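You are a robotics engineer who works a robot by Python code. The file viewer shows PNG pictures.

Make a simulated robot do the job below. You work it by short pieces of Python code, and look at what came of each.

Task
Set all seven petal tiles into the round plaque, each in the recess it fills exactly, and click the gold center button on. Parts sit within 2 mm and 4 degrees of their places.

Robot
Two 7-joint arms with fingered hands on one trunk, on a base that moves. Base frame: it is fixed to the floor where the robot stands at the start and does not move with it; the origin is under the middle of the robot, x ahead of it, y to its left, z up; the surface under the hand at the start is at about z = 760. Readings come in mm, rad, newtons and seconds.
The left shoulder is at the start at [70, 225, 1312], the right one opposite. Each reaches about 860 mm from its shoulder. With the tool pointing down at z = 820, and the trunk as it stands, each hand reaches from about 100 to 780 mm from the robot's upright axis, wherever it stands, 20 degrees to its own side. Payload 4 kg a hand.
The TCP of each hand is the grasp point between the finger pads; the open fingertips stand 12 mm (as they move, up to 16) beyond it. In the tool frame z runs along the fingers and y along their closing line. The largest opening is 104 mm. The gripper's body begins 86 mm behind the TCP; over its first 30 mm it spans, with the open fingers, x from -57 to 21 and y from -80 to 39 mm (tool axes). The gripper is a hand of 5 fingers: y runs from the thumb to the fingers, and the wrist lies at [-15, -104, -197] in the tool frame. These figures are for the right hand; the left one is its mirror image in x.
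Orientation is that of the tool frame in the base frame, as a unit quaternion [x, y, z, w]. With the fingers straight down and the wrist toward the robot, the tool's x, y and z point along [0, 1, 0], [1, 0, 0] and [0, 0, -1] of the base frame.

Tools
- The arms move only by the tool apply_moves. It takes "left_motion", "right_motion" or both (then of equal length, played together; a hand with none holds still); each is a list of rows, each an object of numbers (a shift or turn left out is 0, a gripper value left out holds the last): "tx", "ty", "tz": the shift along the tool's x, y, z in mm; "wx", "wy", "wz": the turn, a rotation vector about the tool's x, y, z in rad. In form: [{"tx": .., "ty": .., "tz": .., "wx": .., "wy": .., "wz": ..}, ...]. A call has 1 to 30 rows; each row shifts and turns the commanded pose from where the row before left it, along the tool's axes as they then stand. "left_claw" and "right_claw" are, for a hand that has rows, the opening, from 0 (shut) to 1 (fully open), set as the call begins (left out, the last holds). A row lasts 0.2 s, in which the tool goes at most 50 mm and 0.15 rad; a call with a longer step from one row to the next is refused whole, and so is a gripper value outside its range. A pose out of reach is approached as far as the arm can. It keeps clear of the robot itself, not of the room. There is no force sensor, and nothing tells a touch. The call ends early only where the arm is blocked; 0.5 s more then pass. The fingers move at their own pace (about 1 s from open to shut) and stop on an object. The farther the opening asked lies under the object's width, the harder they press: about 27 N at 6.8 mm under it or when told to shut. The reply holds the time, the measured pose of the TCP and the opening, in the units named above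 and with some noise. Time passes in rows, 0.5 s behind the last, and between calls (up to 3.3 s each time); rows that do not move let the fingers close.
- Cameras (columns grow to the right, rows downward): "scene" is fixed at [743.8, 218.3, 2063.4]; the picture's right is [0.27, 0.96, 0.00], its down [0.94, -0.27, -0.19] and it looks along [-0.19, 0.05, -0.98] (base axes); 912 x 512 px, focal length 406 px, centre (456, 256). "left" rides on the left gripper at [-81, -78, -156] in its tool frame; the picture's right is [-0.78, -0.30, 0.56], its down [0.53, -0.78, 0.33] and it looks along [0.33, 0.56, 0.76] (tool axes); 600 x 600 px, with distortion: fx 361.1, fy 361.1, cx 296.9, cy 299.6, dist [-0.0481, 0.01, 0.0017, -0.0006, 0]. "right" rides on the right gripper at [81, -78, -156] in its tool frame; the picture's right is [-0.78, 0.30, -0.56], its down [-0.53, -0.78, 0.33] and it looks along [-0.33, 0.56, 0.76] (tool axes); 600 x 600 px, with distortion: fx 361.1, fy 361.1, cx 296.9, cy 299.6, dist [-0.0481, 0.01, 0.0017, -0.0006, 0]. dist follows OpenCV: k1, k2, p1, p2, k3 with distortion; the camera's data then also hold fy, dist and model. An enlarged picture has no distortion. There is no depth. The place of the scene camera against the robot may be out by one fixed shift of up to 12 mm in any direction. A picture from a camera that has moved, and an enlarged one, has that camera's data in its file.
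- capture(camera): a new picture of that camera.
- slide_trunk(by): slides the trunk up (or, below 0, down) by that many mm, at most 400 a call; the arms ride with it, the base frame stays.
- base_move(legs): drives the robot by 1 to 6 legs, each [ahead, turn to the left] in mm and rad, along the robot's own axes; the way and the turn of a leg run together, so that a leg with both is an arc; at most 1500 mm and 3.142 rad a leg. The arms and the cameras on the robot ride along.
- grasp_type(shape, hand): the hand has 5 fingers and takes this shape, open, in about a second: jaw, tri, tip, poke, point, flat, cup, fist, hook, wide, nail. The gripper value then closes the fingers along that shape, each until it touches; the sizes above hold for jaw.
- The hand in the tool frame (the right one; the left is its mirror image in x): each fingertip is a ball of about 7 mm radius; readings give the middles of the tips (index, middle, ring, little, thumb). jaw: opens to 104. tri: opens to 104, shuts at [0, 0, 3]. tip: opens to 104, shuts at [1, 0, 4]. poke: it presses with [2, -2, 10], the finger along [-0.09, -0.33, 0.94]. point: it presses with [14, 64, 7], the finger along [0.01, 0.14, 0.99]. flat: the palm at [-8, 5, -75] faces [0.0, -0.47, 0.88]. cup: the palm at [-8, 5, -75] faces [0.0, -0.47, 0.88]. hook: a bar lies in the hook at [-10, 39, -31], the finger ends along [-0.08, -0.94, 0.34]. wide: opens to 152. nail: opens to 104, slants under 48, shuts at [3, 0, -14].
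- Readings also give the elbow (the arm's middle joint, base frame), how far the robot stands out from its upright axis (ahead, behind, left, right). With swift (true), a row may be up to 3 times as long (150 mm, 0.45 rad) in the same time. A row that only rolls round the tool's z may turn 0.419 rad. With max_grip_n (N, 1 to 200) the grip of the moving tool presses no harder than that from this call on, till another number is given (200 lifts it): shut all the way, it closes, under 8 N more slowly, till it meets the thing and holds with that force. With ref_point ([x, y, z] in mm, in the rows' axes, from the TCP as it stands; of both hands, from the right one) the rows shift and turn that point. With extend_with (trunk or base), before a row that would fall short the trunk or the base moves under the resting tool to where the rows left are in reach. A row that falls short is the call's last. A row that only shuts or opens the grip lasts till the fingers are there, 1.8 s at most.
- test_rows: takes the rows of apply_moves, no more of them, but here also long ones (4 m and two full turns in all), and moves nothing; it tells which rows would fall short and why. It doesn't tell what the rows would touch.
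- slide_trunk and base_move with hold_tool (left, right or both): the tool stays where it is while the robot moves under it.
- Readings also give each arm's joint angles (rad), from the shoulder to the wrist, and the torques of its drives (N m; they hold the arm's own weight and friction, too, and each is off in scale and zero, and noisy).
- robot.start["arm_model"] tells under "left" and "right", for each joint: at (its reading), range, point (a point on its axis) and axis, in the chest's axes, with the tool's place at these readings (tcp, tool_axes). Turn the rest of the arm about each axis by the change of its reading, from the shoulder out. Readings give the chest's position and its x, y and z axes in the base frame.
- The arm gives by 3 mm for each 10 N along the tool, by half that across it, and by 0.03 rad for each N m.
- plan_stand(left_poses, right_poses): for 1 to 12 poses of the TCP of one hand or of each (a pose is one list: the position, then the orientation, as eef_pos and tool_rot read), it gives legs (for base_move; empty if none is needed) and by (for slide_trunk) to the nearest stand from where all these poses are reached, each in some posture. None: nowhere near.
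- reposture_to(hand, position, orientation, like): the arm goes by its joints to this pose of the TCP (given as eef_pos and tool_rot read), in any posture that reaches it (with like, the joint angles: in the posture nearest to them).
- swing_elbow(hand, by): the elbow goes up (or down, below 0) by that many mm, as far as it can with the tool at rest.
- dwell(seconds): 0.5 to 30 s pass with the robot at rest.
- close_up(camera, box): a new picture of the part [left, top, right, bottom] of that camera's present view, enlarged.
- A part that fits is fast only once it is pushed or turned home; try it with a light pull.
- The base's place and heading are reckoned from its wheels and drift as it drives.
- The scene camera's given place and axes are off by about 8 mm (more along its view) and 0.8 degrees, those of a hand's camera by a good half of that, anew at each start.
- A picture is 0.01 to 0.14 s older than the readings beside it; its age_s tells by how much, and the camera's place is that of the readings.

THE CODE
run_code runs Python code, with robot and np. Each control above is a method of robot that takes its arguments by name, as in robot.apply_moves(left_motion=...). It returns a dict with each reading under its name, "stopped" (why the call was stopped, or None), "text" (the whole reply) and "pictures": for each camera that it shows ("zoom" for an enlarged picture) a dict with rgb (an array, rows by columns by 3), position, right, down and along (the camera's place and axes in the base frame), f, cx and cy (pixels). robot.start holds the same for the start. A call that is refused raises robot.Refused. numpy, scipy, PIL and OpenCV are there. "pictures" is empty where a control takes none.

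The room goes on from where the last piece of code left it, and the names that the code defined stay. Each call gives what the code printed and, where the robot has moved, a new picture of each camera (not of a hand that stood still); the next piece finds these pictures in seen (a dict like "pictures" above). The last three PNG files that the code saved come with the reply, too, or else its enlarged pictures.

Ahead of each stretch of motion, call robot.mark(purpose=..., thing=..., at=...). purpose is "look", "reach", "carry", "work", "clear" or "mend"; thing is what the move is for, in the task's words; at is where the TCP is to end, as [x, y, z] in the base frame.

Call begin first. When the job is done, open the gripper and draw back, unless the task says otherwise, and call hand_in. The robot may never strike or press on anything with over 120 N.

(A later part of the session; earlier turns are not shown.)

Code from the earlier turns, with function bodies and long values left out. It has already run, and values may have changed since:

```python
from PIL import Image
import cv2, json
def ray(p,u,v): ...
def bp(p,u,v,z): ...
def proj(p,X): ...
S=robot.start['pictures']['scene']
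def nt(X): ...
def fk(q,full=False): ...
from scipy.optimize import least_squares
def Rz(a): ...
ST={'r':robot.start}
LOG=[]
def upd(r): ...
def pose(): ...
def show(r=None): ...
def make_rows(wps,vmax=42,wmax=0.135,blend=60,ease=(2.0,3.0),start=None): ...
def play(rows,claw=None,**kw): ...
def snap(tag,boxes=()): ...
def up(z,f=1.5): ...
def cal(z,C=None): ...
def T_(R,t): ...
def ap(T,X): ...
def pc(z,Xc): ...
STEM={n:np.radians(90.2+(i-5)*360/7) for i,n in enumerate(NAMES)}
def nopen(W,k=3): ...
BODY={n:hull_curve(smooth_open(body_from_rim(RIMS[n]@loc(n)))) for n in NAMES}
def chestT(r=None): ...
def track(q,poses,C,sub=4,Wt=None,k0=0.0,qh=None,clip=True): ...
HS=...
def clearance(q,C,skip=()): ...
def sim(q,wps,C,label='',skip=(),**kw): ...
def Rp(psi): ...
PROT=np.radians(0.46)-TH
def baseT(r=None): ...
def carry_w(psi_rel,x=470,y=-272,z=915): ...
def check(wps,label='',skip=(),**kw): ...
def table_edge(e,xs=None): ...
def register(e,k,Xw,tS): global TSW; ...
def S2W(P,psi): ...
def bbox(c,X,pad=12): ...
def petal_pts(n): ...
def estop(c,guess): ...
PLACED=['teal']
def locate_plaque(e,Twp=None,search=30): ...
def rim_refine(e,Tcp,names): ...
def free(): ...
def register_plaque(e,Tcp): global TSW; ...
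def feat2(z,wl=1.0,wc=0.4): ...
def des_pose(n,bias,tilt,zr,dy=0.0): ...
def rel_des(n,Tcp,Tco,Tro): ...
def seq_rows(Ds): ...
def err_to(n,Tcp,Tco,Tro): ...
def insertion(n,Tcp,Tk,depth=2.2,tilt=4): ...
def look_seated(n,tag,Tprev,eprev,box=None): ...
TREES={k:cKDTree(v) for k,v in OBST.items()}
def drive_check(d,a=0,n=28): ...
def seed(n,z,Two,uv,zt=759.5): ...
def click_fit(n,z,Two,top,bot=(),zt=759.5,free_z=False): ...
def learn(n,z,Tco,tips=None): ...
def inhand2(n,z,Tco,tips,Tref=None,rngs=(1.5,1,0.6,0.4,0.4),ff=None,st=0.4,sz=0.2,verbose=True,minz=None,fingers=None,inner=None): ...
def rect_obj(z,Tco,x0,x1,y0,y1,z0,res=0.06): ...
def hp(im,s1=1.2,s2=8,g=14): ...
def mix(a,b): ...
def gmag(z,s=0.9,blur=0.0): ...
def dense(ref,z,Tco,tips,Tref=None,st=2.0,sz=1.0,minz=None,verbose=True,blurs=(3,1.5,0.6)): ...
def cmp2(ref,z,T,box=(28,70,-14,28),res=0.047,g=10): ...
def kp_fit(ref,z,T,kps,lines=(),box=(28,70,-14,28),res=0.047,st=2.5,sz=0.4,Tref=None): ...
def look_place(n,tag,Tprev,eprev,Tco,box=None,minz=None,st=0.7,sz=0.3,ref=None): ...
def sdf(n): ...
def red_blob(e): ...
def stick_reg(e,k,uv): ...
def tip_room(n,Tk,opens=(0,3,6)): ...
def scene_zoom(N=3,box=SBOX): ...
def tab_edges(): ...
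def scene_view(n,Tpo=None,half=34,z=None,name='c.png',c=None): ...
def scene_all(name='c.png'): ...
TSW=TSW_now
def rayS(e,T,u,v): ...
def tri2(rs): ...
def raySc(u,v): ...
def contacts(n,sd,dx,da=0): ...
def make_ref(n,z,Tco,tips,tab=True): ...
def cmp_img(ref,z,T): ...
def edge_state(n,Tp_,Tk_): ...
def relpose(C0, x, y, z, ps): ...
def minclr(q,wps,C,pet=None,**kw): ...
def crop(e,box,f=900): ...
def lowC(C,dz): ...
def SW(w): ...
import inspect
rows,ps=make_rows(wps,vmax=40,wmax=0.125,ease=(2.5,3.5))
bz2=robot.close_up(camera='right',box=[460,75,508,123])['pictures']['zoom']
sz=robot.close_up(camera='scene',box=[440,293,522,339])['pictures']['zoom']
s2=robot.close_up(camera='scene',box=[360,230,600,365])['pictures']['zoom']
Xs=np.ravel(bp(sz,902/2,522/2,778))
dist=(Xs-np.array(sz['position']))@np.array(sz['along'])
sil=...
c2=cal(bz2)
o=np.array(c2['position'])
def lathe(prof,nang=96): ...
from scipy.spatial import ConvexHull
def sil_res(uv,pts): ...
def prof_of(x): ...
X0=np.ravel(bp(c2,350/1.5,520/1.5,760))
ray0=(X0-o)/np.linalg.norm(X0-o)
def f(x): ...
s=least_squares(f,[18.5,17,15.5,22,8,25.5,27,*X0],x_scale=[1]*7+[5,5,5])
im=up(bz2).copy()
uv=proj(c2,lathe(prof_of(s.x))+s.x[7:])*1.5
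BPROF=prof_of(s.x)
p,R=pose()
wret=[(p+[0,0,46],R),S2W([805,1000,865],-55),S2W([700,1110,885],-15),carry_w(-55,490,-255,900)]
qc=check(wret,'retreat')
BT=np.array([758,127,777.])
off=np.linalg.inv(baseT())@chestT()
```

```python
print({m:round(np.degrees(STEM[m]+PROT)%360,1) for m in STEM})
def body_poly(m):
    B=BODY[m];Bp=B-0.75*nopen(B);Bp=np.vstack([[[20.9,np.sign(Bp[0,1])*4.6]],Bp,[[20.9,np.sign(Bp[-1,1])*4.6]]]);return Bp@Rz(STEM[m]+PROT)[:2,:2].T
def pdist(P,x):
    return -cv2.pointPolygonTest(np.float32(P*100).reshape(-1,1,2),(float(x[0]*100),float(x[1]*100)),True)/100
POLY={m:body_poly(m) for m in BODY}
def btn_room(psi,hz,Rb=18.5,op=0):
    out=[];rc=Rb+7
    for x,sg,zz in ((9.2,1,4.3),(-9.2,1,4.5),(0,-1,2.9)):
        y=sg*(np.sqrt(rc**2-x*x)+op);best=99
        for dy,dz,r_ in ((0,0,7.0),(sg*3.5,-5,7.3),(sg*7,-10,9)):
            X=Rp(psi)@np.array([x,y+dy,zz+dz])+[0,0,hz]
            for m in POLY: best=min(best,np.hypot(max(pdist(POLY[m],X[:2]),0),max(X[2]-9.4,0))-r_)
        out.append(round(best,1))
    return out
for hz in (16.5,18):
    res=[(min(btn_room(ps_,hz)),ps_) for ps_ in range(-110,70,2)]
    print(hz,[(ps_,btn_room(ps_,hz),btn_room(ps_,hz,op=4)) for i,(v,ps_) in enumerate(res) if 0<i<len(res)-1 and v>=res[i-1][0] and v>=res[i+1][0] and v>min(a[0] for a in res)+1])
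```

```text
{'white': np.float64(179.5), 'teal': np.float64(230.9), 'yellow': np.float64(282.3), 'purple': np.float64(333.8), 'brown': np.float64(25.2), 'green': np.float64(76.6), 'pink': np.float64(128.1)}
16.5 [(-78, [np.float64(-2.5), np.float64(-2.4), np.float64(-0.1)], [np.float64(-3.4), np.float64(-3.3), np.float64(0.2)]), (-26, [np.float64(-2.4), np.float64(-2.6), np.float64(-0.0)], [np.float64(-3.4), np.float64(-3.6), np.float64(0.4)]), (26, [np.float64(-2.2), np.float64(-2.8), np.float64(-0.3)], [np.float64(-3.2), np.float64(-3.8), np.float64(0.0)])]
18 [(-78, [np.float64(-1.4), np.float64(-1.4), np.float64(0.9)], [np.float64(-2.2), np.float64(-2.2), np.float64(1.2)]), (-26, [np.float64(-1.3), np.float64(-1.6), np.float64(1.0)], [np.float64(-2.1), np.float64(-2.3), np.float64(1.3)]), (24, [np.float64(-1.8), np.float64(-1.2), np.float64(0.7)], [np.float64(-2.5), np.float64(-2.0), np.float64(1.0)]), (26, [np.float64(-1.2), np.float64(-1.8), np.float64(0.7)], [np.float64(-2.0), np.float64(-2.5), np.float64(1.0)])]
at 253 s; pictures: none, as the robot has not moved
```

```python
for k_ in ('disc','vase','glue','board1','board2','bowl','ring','finial'):
    X=TREES[k_].data;print(k_,X.min(0).round(),X.max(0).round())
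X=TREES['board1'].data
for zz in (762,800,850,900,950,1000,1040):
    mm=np.abs(X[:,2]-zz)<7;Y=X[mm];Y=Y[Y[:,1]<Y[:,1].min()+25];print(zz,Y.min(0).round(),Y.max(0).round())
X=TREES['vase'].data
for zz in (770,800,830,860,890):
    Y=X[np.abs(X[:,2]-zz)<8];print(zz,Y.min(0).round(),Y.max(0).round()) if len(Y) else None
s3=robot.close_up(camera='scene',box=[340,240,600,386])['pictures']['zoom']
o0=np.array(nt([0,0,0]));A=np.array([np.array(nt(v))-o0 for v in np.eye(3)]).T;print(A,o0)
def S2Sc(P): return (np.atleast_2d(P)-o0)@np.linalg.inv(A).T
im=cv2.resize(s3['rgb'],None,fx=2,fy=2,interpolation=cv2.INTER_CUBIC)
for k_,col in (('disc',(0,255,0)),('vase',(0,0,255)),('glue',(255,0,255)),('board1',(255,0,0)),('board2',(255,128,0))):
    for a in proj(s3,S2Sc(TREES[k_].data))*2:
        cv2.circle(im,(int(a[0]),int(a[1])),1,col,-1)
Image.fromarray(im).save('c.png')
b3=robot.close_up(camera='right',box=[440,0,600,160])['pictures']['zoom'];Image.fromarray(up(b3,2)).save('a.png')
```

```text
disc [610. -45. 763.] [730.  75. 795.]
vase [800. -51. 767.] [892.  41. 895.]
glue [ 647. -143.  762.] [ 683. -107.  885.]
board1 [475. 111. 762.] [ 660.  542. 1042.]
board2 [748. 236. 762.] [ 939.  669. 1042.]
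bowl [ 735. -278.  763.] [ 871. -142.  830.]
ring [ 494. -173.  766.] [ 558. -109.  782.]
finial [ 554. -301.  761.] [ 584. -271.  785.]
762 [505. 111. 762.] [507. 135. 762.]
800 [522. 112. 793.] [530. 136. 803.]
850 [551. 113. 845.] [558. 137. 855.]
900 [579. 114. 897.] [581. 138. 897.]
950 [607. 115. 949.] [609. 139. 949.]
1000 [ 636.  116. 1001.] [ 637.  140. 1001.]
1040 [ 658.  117. 1042.] [ 660.  141. 1042.]
770 [800. -51. 767.] [892.  41. 775.]
800 [800. -51. 799.] [892.  41. 807.]
830 [800. -51. 823.] [892.  41. 831.]
860 [800. -51. 855.] [892.  41. 863.]
890 [800. -51. 887.] [892.  41. 895.]
[[ 0.97  0.24  0.  ]
 [-0.24  0.97  0.  ]
 [ 0.    0.    1.  ]] [0. 0. 0.]
at 253 s; pictures: c.png, a.png
```

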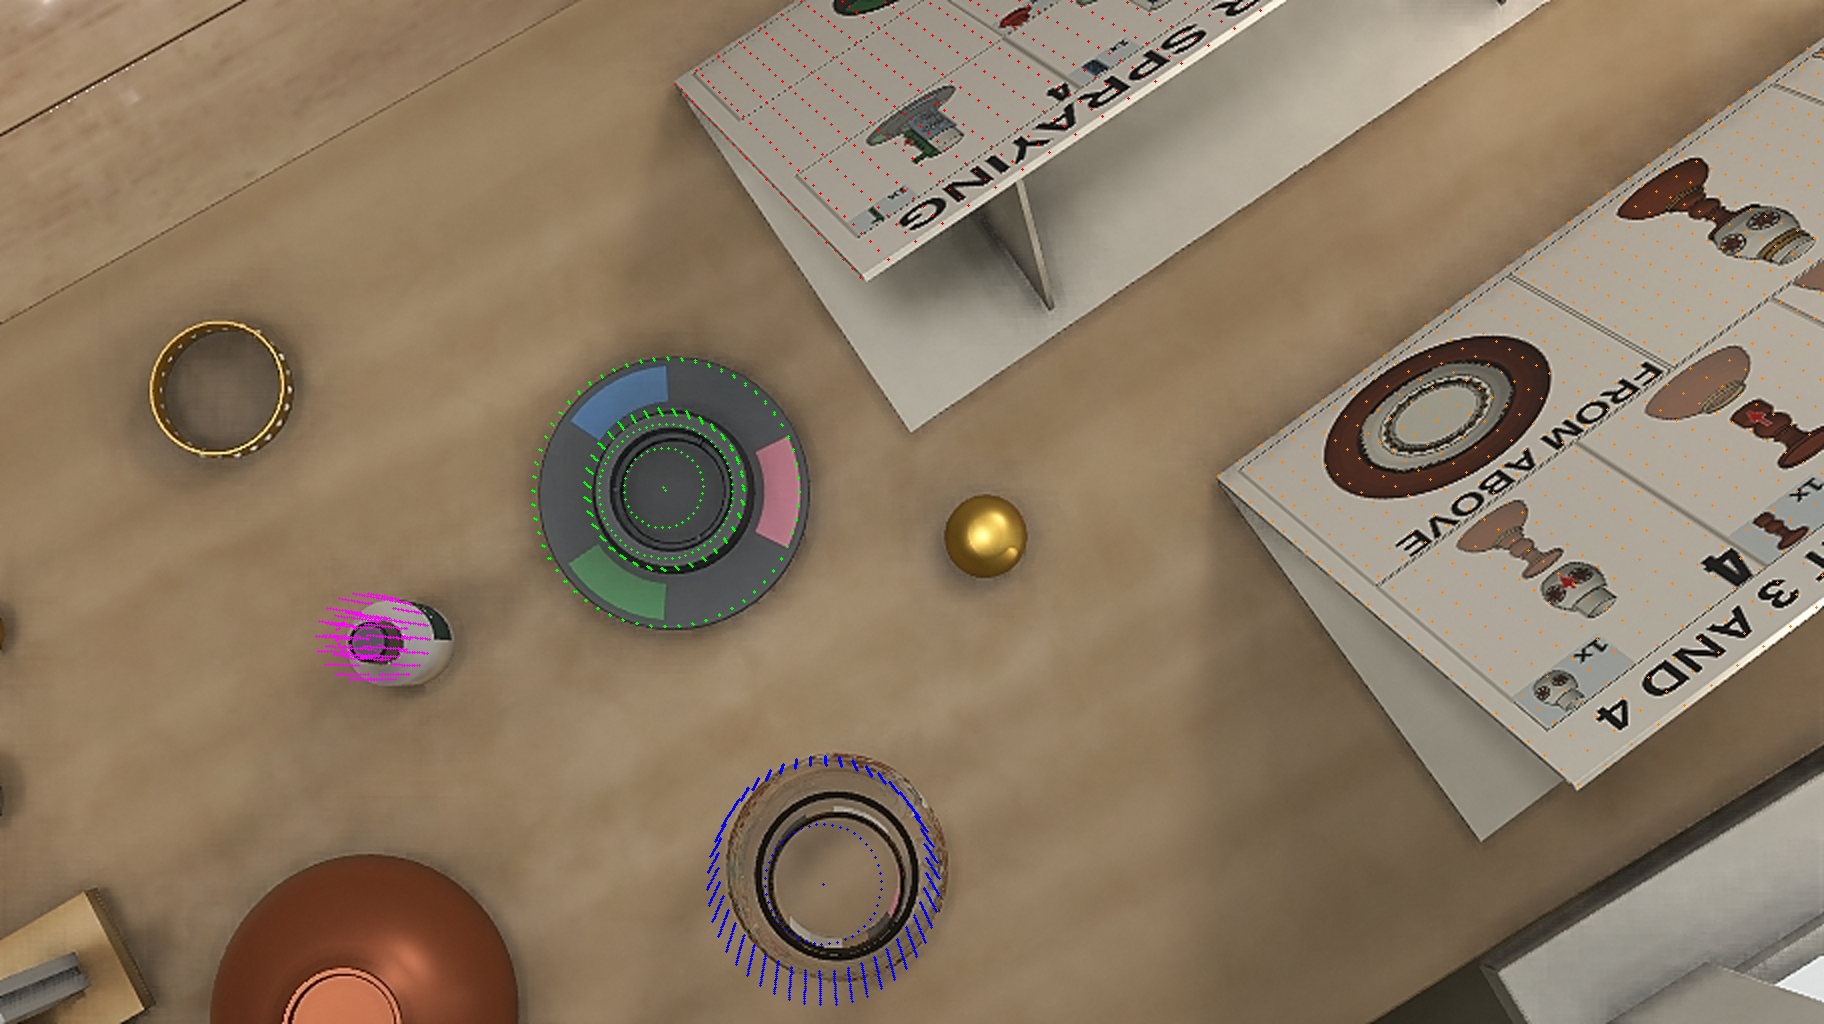

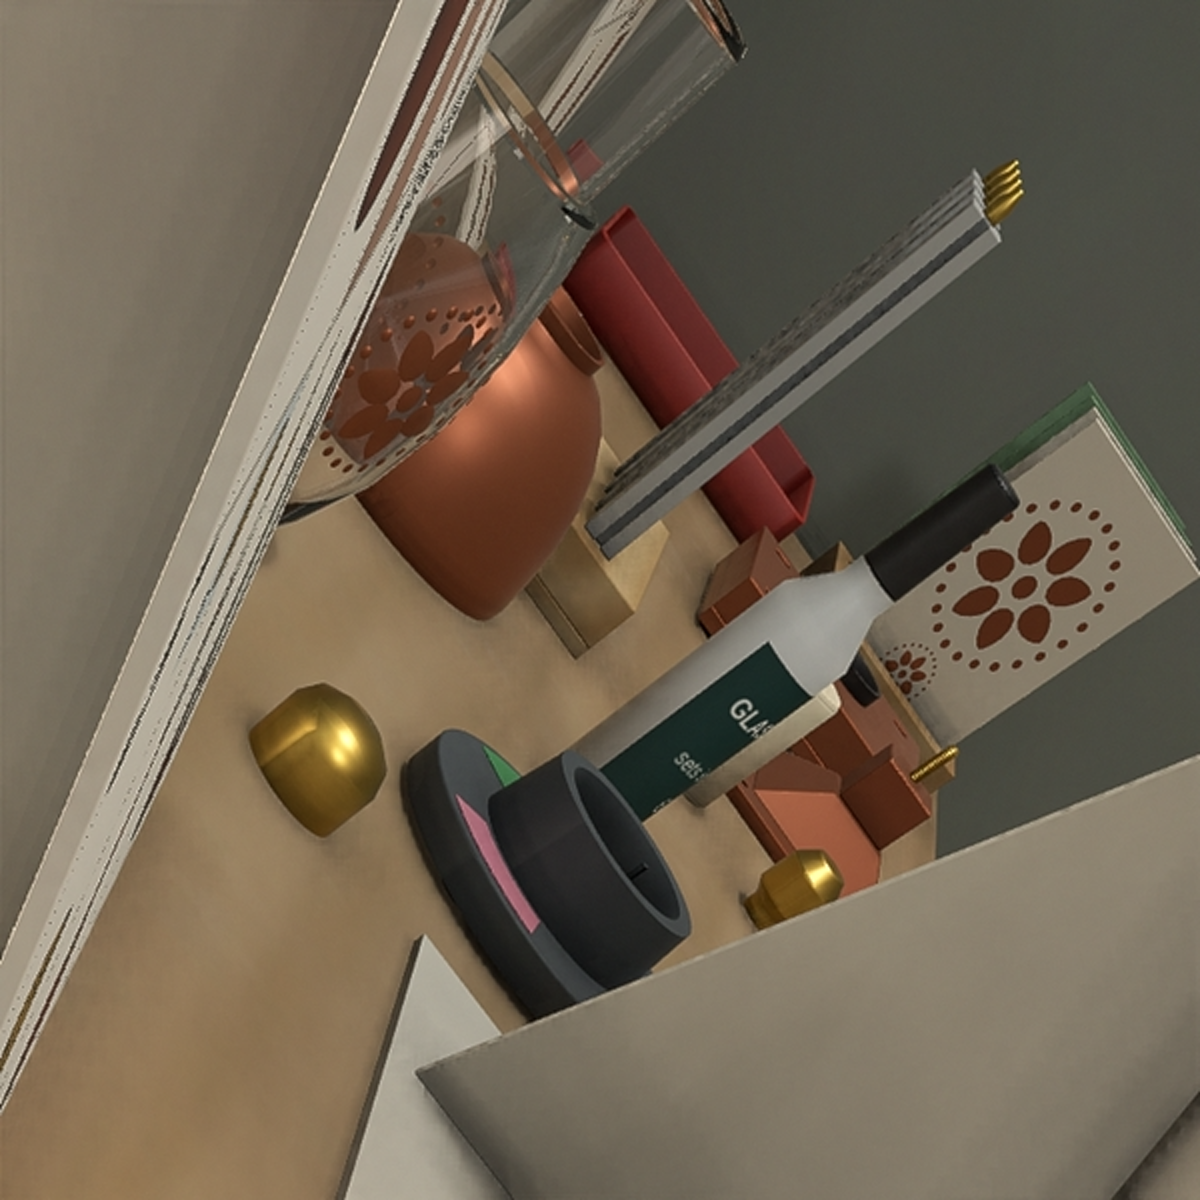

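```python
c3=cal(b3)
def at_t(u,v,t):
    o=ap(TSW,c3['position'])[0];X=ap(TSW,np.ravel(bp(c3,u/2,v/2,700)))[0] if False else ap(TSW,np.array(c3['position'])+ray(c3,u/2,v/2))[0]
    d=X-o;return (o+d*(t-o[1])/d[1]).round()
print('vase top edge',at_t(745,52,-5),'vase shoulder',at_t(592,222,-5),'cup top edge',at_t(690,925,15),at_t(578,750,15),'glue top',at_t(1005,483,-115),'button top',at_t(368,725,127),'button base',at_t(285,785,127),'posts',at_t(1020,180,-330))
# refine the vase: neck radius 33 above z=845
V=TREES['vase'].data.copy();m=V[:,2]>850;V[m,:2]=[846,-2]+(V[m,:2]-[846,-5])*35/46;V[~m,1]+=3
from scipy.spatial import cKDTree
TREES['vase']=cKDTree(V)
for t0 in (-320,-350,-380):
  for ps_ in (70,75,80):
    C=T_(Rz(np.radians(90.5)),[170,t0,0])@off
    q1=sim(qc,[([500,10,905],Rp(35)),([690,20,905],Rp(ps_)),(BT+[0,-8,55],Rp(ps_)),(BT,Rp(ps_))],C,f't0 {t0} psi {ps_}')
    print('      ',clearance(q1,C)[:5])
```

```text
vase top edge [821.  -5. 900.] vase shoulder [815.  -5. 857.] cup top edge [638.  15. 789.] [702.  15. 792.] glue top [ 672. -115.  889.] button top [756. 127. 777.] button base [758. 127. 754.] posts [ 725. -330.  921.]
t0 -320 psi 70 rows 16 q [-0.06  0.96 -0.26  1.19  0.85 -0.47  0.32] err 0.0 marg j4 0.18 elbow [ 668. -240. 1124.] [(26, 'board1', 'cam'), (42, 'vase', 'hand'), (43, 'disc', 'hand')]
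       [(32, 'board1', 'cam'), (42, 'vase', 'hand'), (43, 'disc', 'hand'), (69, 'board2', 'hand'), (107, 'glue', 'fore')]
t0 -320 psi 75 rows 17 q [-0.02  1.02 -0.36  1.16  1.04 -0.4   0.15] err 0.0 marg j4 0.19 elbow [ 677. -233. 1137.] [(35, 'board1', 'cam'), (38, 'vase', 'wrist'), (44, 'disc', 'hand')]
       [(38, 'vase', 'wrist'), (40, 'board1', 'cam'), (44, 'disc', 'hand'), (70, 'board2', 'hand'), (113, 'glue', 'fore')]
t0 -320 psi 80 rows 17 q [ 0.03  1.06 -0.46  1.13  1.28 -0.35 -0.08] err 0.0 marg j1 0.16 elbow [ 683. -226. 1148.] [(33, 'vase', 'wrist'), (44, 'board1', 'cam'), (45, 'disc', 'hand')]
       [(33, 'vase', 'wrist'), (45, 'disc', 'hand'), (49, 'board1', 'cam'), (70, 'board2', 'hand'), (120, 'glue', 'fore')]
t0 -350 psi 70 rows 16 q [ 0.06  0.87 -0.2   1.09  0.85 -0.54  0.17] err 0.0 marg j6 0.24 elbow [ 650. -245. 1103.] [(26, 'board1', 'cam'), (42, 'vase', 'hand'), (43, 'disc', 'hand')]
       [(32, 'board1', 'cam'), (42, 'vase', 'hand'), (43, 'disc', 'hand'), (69, 'board2', 'hand'), (99, 'glue', 'fore')]
t0 -350 psi 75 rows 16 q [ 0.08  0.91 -0.27  1.06  1.03 -0.5  -0.  ] err 0.0 marg j6 0.24 elbow [ 656. -242. 1111.] [(35, 'board1', 'cam'), (38, 'vase', 'wrist'), (44, 'disc', 'hand')]
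       [(38, 'vase', 'wrist'), (40, 'board1', 'cam'), (44, 'disc', 'hand'), (70, 'board2', 'hand'), (104, 'glue', 'fore')]
t0 -350 psi 80 rows 17 q [ 0.11  0.93 -0.32  1.02  1.21 -0.48 -0.22] err 0.0 marg j6 0.24 elbow [ 660. -238. 1117.] [(33, 'vase', 'wrist'), (44, 'board1', 'cam'), (45, 'disc', 'hand')]
       [(33, 'vase', 'wrist'), (45, 'disc', 'hand'), (49, 'board1', 'cam'), (70, 'board2', 'hand'), (109, 'glue', 'fore')]
t0 -380 psi 70 rows 15 q [ 0.19  0.79 -0.18  0.97  0.84 -0.58  0.06] err 0.0 marg j6 0.24 elbow [ 633. -245. 1091.] [(26, 'board1', 'cam'), (42, 'vase', 'hand'), (43, 'disc', 'hand')]
       [(32, 'board1', 'cam'), (42, 'vase', 'hand'), (43, 'disc', 'hand'), (69, 'board2', 'hand'), (95, 'glue', 'fore')]
t0 -380 psi 75 rows 16 q [ 0.21  0.82 -0.22  0.94  1.   -0.56 -0.13] err 0.0 marg j6 0.24 elbow [ 637. -242. 1096.] [(35, 'board1', 'cam'), (38, 'vase', 'wrist'), (44, 'disc', 'hand')]
       [(38, 'vase', 'wrist'), (40, 'board1', 'cam'), (44, 'disc', 'hand'), (70, 'board2', 'hand'), (99, 'glue', 'fore')]
t0 -380 psi 80 rows 16 q [ 0.23  0.83 -0.25  0.9   1.15 -0.56 -0.32] err 0.0 marg j6 0.24 elbow [ 640. -238. 1101.] [(33, 'vase', 'wrist'), (44, 'board1', 'cam'), (45, 'disc', 'hand')]
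       [(33, 'vase', 'wrist'), (45, 'disc', 'hand'), (49, 'board1', 'cam'), (70, 'board2', 'hand'), (102, 'glue', 'fore')]
at 253 s; pictures: none, as the robot has not moved
```

```python
for nm,(u,v) in dict(deskleg=(322,48),bin=(355,30),cab1=(135,100),cab2=(277,35),wall=(215,350),wall2=(95,95)).items():
    print(nm,nt(np.ravel(bp(S,u,v,0))).round())
print({k:v for k,v in ST['r'].items() if 'stand' in k or 'out' in k}, ST['r'].keys())
print([ (e_['tag'],(np.array(e_['r'][[k for k in e_['r'] if 'base' in k][0]])).round(1).tolist()) for e_ in LOG[::12]])
rows,ps=make_rows(wret,blend=[25,60,60])
robot.mark(purpose='clear',thing='white petal tile',at=[float(v) for v in wret[-1][0]])
play(rows)
z=scene_all()
drive_check(-1130,-0.008)
```

```text
deskleg [-1024.   174.     0.]
bin [-1035.   393.     0.]
cab1 [-1249.  -881.     0.]
cab2 [-1231.   -15.     0.]
wall [  237. -1036.     0.]
wall2 [-1390. -1065.     0.]
{"right joints allow a turn about the tool's z of": [2.269, -2.094], 'stands out': [463.0, 270.0, 545.0, 638.0]} dict_keys(['stopped', 'text', 't', 'left_eef_pos', 'left_tool_rot', 'left_grip_width', 'left_shape', 'left_fingertips', 'left_joint angles', 'left_joint torques', 'left_elbow', 'right_eef_pos', 'right_tool_rot', 'right_grip_width', 'right_shape', 'right_fingertips', 'right_joint angles', 'right_joint torques', 'right_elbow', "right joints allow a turn about the tool's z of", 'trunk travel left (down, up)', 'robot x, y, heading', 'stands out', 'chest position', 'chest axes', 'pictures'])
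Traceback (most recent call last):
  File "code202", line 4, in <module>
    print([ (e_['tag'],(np.array(e_['r'][[k for k in e_['r'] if 'base' in k][0]])).round(1).tolist()) for e_ in LOG[::12]])
                                         ~~~~~~~~~~~~~~~~~~~~~~~~~~~~~~~~~~~^^^
IndexError: list index out of range
at 253 s; pictures: none, as the robot has not moved
```

```python
rows,ps=make_rows(wret,blend=[25,60,60])
robot.mark(purpose='clear',thing='white petal tile',at=[float(v) for v in wret[-1][0]])
play(rows)
z=scene_all()
drive_check(-1130,-0.008)
```

```text
t 257.5 stopped None | pos [  10.6 1296.8  899.6] nt [ 324.56 1255.57  899.6 ] psi_nt 40.4 zaxis [   0.31    0.32 -100.  ]
  grip 37.7 tips [[9.0, 24.9, 4.3], [-9.4, 26.4, 3.6], [-25.1, -7.0, -55.9], [-35.5, -8.9, -61.7], [-0.1, -26.0, 2.5]]
  q [0.175, 0.213, -0.349, 1.859, -0.372, -1.754, 1.194] tq [9.33, 0.94, 1.3, 5.98, -0.77, 0.09, 0.11] elbow nt [ 393.6   916.74 1001.3 ] base [-66.6, 748.0, 1.915] chest z 1316.5
[(80, 'board1', 'upper'), (115, 'yring', 'tips'), (119, 'stick', 'upper')] leg 63 end [ 168. -349.] 90.5
at 257 s; pictures: scene, right, c.png
```

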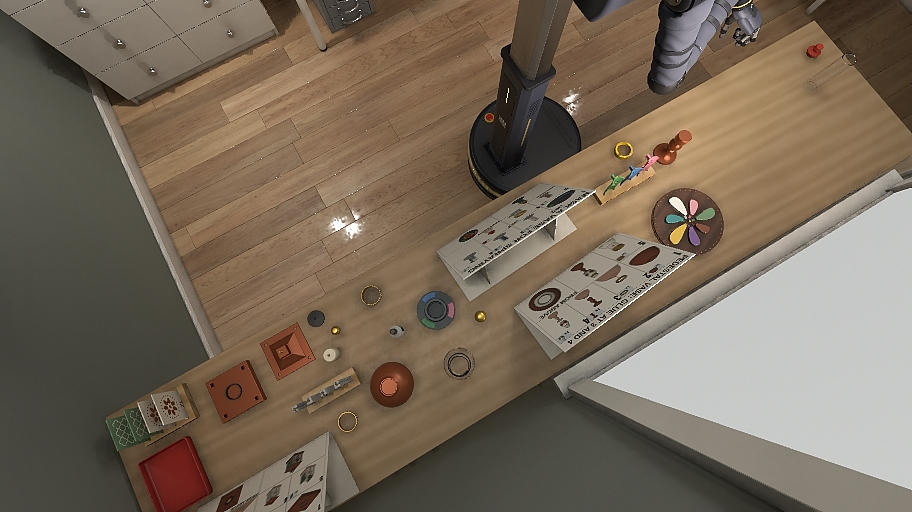

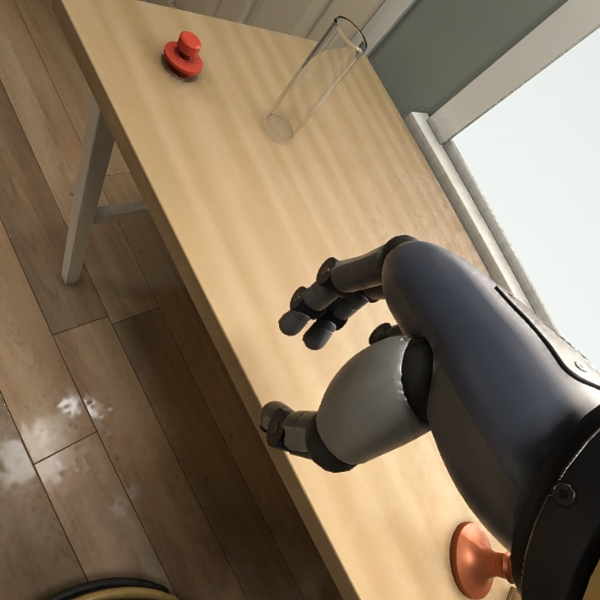

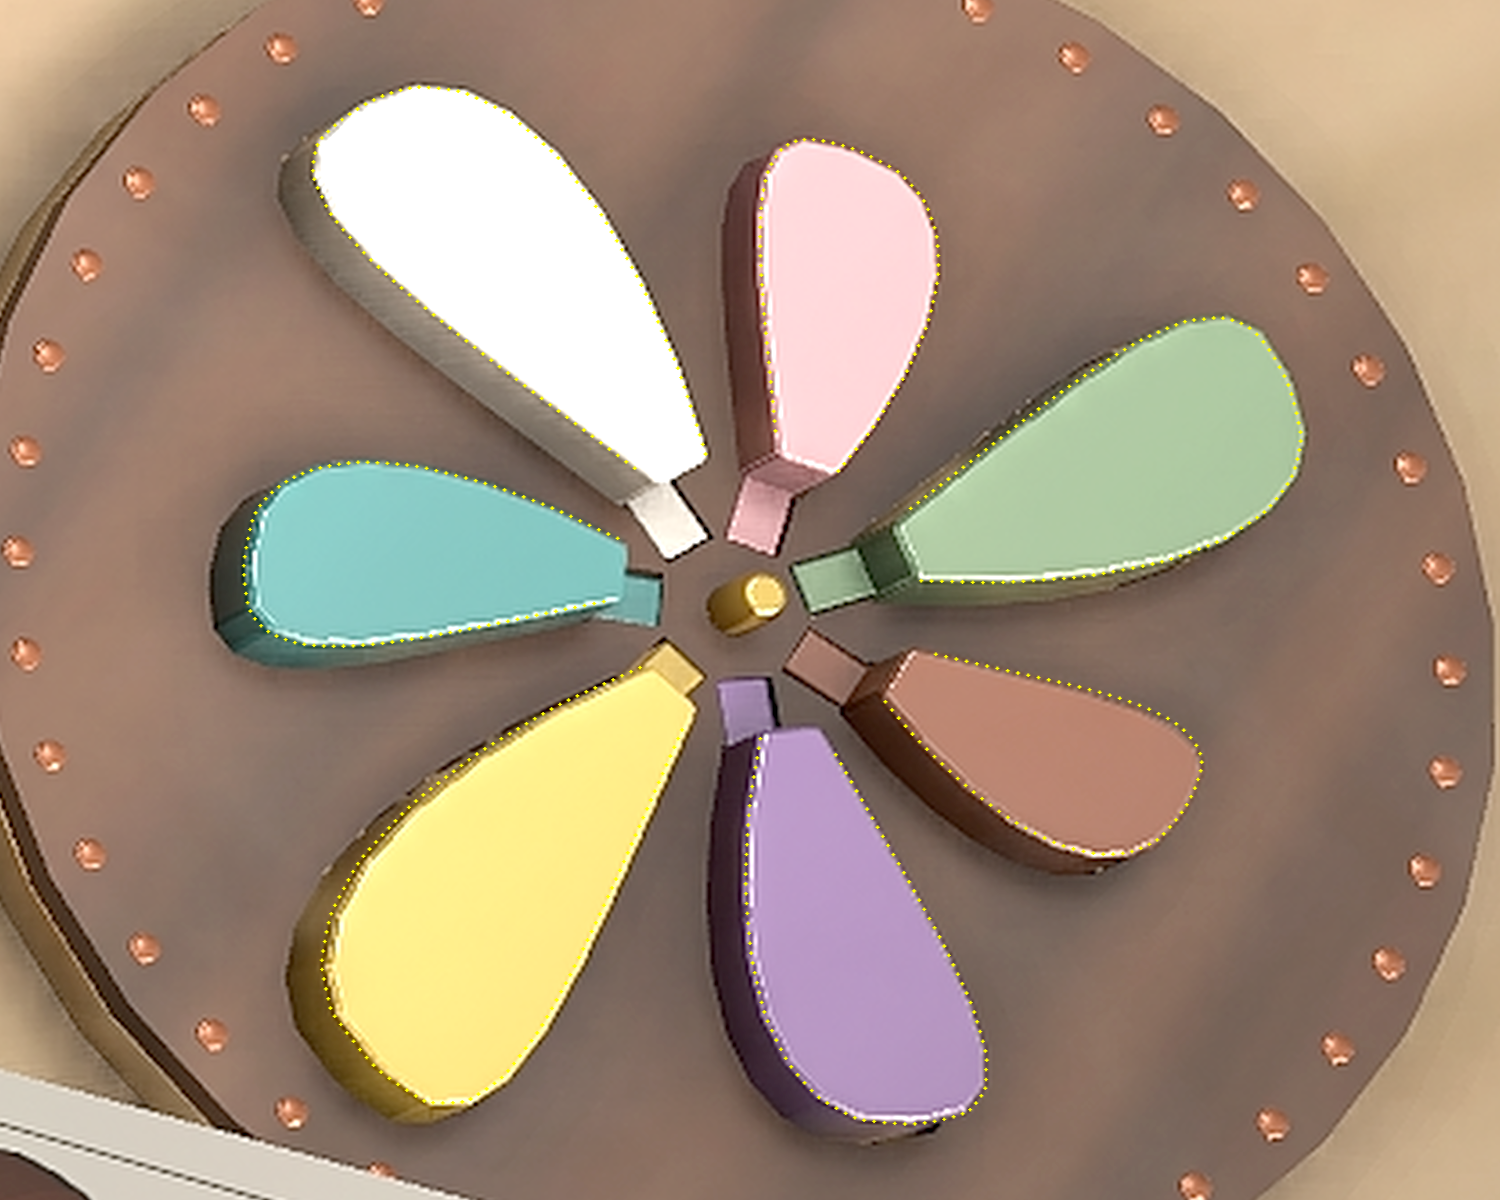

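```python
robot.mark(purpose='reach',thing='gold center button',at=[float(v) for v in S2W(BT,75)[0]])
r=upd(robot.base_move(legs=[[-1125,-0.008]]));show(r)
e=snap('b0');k=table_edge(e)
T=TSW@baseT();print(T[:2,3],np.degrees(np.arctan2(T[1,0],T[0,0])))
c=cal(e['full']);Ti=np.linalg.inv(TSW)
print('corner',proj(c,ap(Ti,[510,110,762])),'button',proj(c,ap(Ti,[758,127,770])),'disc',proj(c,ap(Ti,[670,15,770])))
Image.fromarray(cv2.resize(e['full']['rgb'],None,fx=2,fy=2,interpolation=cv2.INTER_CUBIC)).save('a.png')
```

```text
t 263.0 stopped None | pos [373.4 252.4 898.9] nt [423.44 154.38 898.9 ] psi_nt 40.7 zaxis [   0.31    0.32 -100.  ]
  grip 37.7 tips [[9.0, 24.9, 4.3], [-9.4, 26.4, 3.6], [-25.1, -7.0, -55.9], [-35.5, -8.9, -61.7], [-0.1, -26.0, 2.5]]
  q [0.175, 0.213, -0.349, 1.859, -0.37, -1.752, 1.196] tq [10.28, 0.82, 1.25, 6.03, -0.7, 0.17, 0.08] elbow nt [ 496.6  -181.56 1003.1 ] base [303.4, -290.9, 1.915] chest z 1318.5
edge slope deg -0.39 dist -282.7 inliers 24 / 34
[ 170.18 -321.88] 90.91322727976585
corner [[314.01 409.34]] button [[427.37 308.82]] disc [[437.45 411.63]]
at 263 s; pictures: scene, right, left, a.png
```

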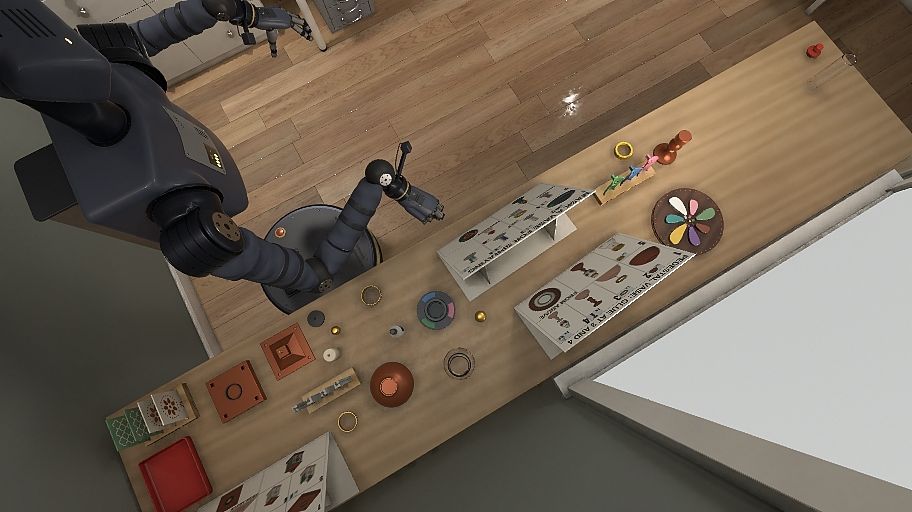

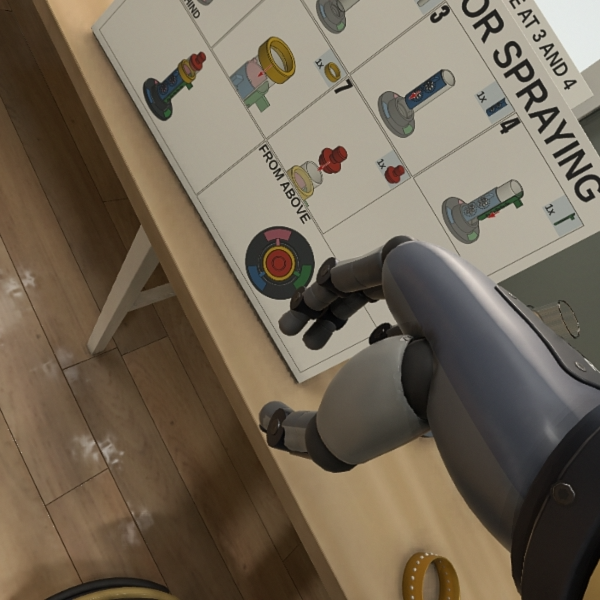

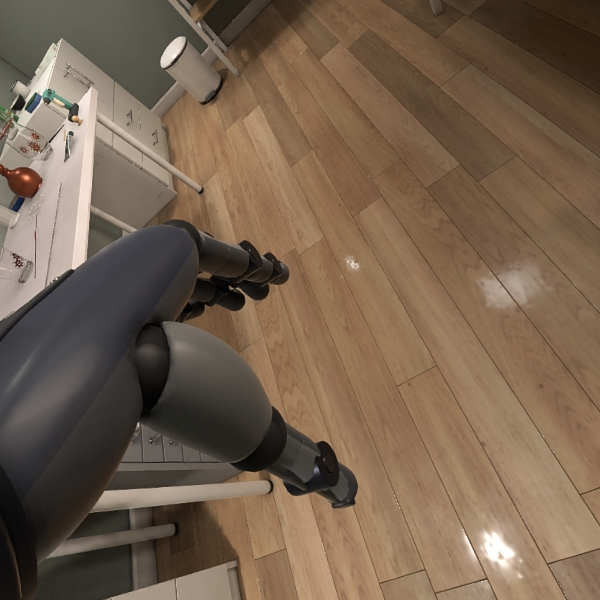

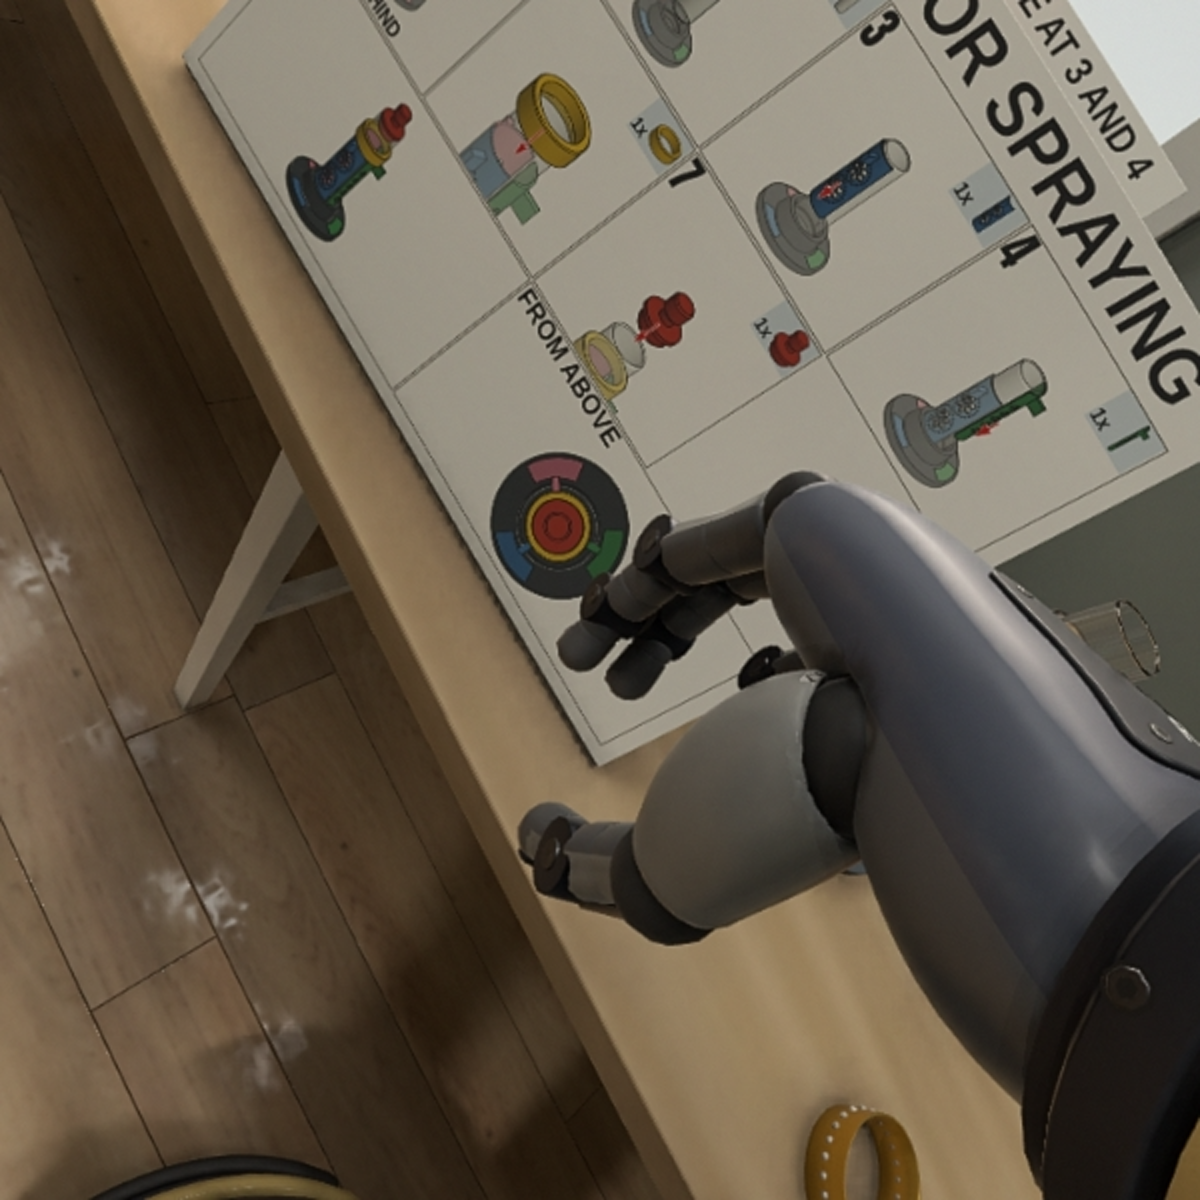

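```python
register(e,k,np.ravel(bp(c,298.5,383,762)),110)
print('left corner',ap(TSW,np.ravel(bp(c,92.5,30,762))))
Ti=np.linalg.inv(TSW);print('vase top pred',proj(c,ap(Ti,[846,-2,898]))*2)
wb=[S2W([500,10,905],35),S2W([680,10,905],75),S2W(BT+[0,-10,62],75)]
check(wb,'hover');check(wb+[S2W(BT,75)],'grasp')
rows,ps=make_rows(wb,vmax=38,wmax=0.125,ease=(2.5,3.5));print(len(rows),robot.test_rows(right_motion=rows)['text'][:300])
# clearance along the way
q=np.array(ST['r']['right_joint angles']);C=TSW@chestT()
o=track(q,[(ap(TSW,a)[0],TSW[:3,:3]@b) for a,b in ps],C,sub=1)
for qq,er in o: print((C@fk(qq))[:3,3].round(),clearance(qq,C)[:3])
```

```text
base in S [ 168. -349.] 90.39
left corner [[482.13 529.79 762.  ]]
vase top pred [[1140.78  641.86]]
hover          rows 15 q [-0.06  1.05 -0.18  1.28  1.02 -0.58  0.15] err 0.0 marg j6 0.25 elbow [ 677. -268. 1152.] [(31, 'board1', 'cam'), (50, 'vase', 'hand'), (61, 'disc', 'tips')]
grasp          rows 17 q [ 0.1   0.91 -0.28  1.02  1.08 -0.49 -0.06] err 0.0 marg j6 0.25 elbow [ 649. -238. 1114.] [(35, 'board1', 'cam'), (38, 'vase', 'wrist'), (44, 'disc', 'hand')]
17 every row is in reach
right fingertips at the last pose, as now bent (base frame): [[694.0, 369.0, 835.0], [712.0, 372.0, 835.0], [731.0, 340.0, 895.0], [742.0, 339.0, 901.0], [707.0, 319.0, 836.0]]
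[418. 135. 899.] [(108, 'board1', 'tips'), (174, 'ring', 'upper'), (190, 'glue', 'upper')]
[430. 116. 900.] [(99, 'board1', 'tips'), (176, 'ring', 'upper'), (183, 'finial', 'upper')]
[450.  86. 901.] [(85, 'board1', 'tips'), (164, 'candle', 'upper'), (174, 'finial', 'upper')]
[470.  56. 903.] [(78, 'board1', 'tips'), (152, 'candle', 'upper'), (164, 'roof', 'upper')]
[495.  30. 904.] [(77, 'board1', 'tips'), (146, 'disc', 'tips'), (149, 'candle', 'upper')]
[522.  16. 905.] [(73, 'board1', 'hand'), (129, 'disc', 'tips'), (139, 'posts', 'upper')]
[549.  10. 905.] [(66, 'board1', 'hand'), (114, 'disc', 'tips'), (133, 'posts', 'upper')]
[579.  10. 905.] [(59, 'board1', 'hand'), (101, 'disc', 'tips'), (123, 'glue', 'hand')]
[610.  10. 905.] [(59, 'board1', 'hand'), (94, 'disc', 'tips'), (113, 'glue', 'hand')]
[640.  11. 904.] [(64, 'board1', 'hand'), (91, 'disc', 'tips'), (97, 'glue', 'hand')]
[665.  17. 900.] [(71, 'board1', 'hand'), (86, 'disc', 'tips'), (92, 'glue', 'hand')]
[692.  33. 891.] [(76, 'board1', 'hand'), (76, 'disc', 'tips'), (86, 'vase', 'hand')]
[714.  57. 876.] [(63, 'disc', 'tips'), (66, 'vase', 'hand'), (80, 'board1', 'hand')]
[733.  83. 860.] [(58, 'vase', 'hand'), (61, 'board1', 'cam'), (63, 'disc', 'tips')]
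[747. 102. 848.] [(42, 'board1', 'cam'), (55, 'vase', 'hand'), (69, 'disc', 'tips')]
[755. 113. 841.] [(34, 'board1', 'cam'), (51, 'vase', 'hand'), (73, 'disc', 'tips')]
[758. 117. 839.] [(31, 'board1', 'cam'), (50, 'vase', 'hand'), (74, 'disc', 'tips')]
at 263 s; pictures: scene
```

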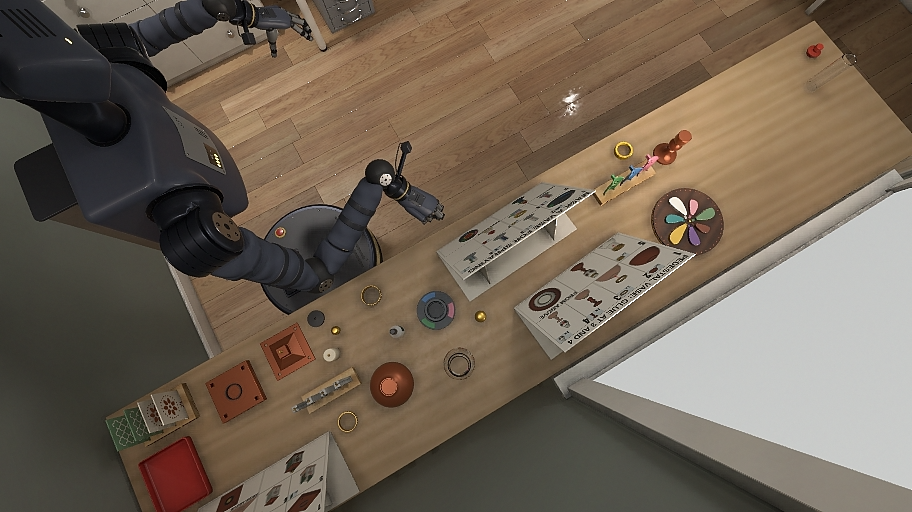

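```python
wb=[S2W([500,10,905],35),S2W([680,10,900],75),S2W(BT+[0,-16,50],76)]
check(wb,'hover')
rows,ps=make_rows(wb,vmax=38,wmax=0.125,ease=(2.5,3.5))
robot.mark(purpose='reach',thing='gold center button',at=[float(v) for v in S2W(BT,75)[0]])
play(rows,claw=52/104)
b1=snap('b1');c=cal(b1['full']);Ti=np.linalg.inv(TSW)
BW=ap(Ti,[758,127,759.5])[0]
b1['z']=[robot.close_up(camera='right',box=bbox(c,lathe(BPROF)+BW,22))['pictures']['zoom']];z=b1['z'][0]
im=up(z).copy()
for a in proj(cal(z),lathe(BPROF)+BW)*1.5: cv2.circle(im,(int(a[0]),int(a[1])),1,(255,0,0),-1)
Image.fromarray(np.hstack([im,up(z)])).save('a.png')
```

```text
hover          rows 15 q [-0.06  1.05 -0.2   1.25  1.06 -0.54  0.1 ] err 0.0 marg j6 0.25 elbow [ 677. -269. 1151.] [(40, 'vase', 'hand'), (41, 'board1', 'cam'), (52, 'disc', 'tips')]
t 267.3 stopped None | pos [706.8 338.9 825.6] nt [767.86 157.51 825.6 ] psi_nt 81.2 zaxis [  -0.38   -0.42 -100.  ]
  grip 51.8 tips [[8.8, 33.1, 4.7], [-8.9, 32.7, 3.9], [-25.1, -7.0, -55.9], [-35.5, -8.9, -61.7], [-0.3, -33.9, 2.7]]
  q [-0.073, 1.042, -0.178, 1.253, 1.063, -0.55, 0.087] tq [6.76, 15.33, 5.58, 3.18, 0.03, 0.68, 0.05] elbow nt [ 720.86 -230.78 1146.8 ] base [303.3, -290.5, 1.915] chest z 1317.8
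at 267 s; pictures: scene, right, a.png
```

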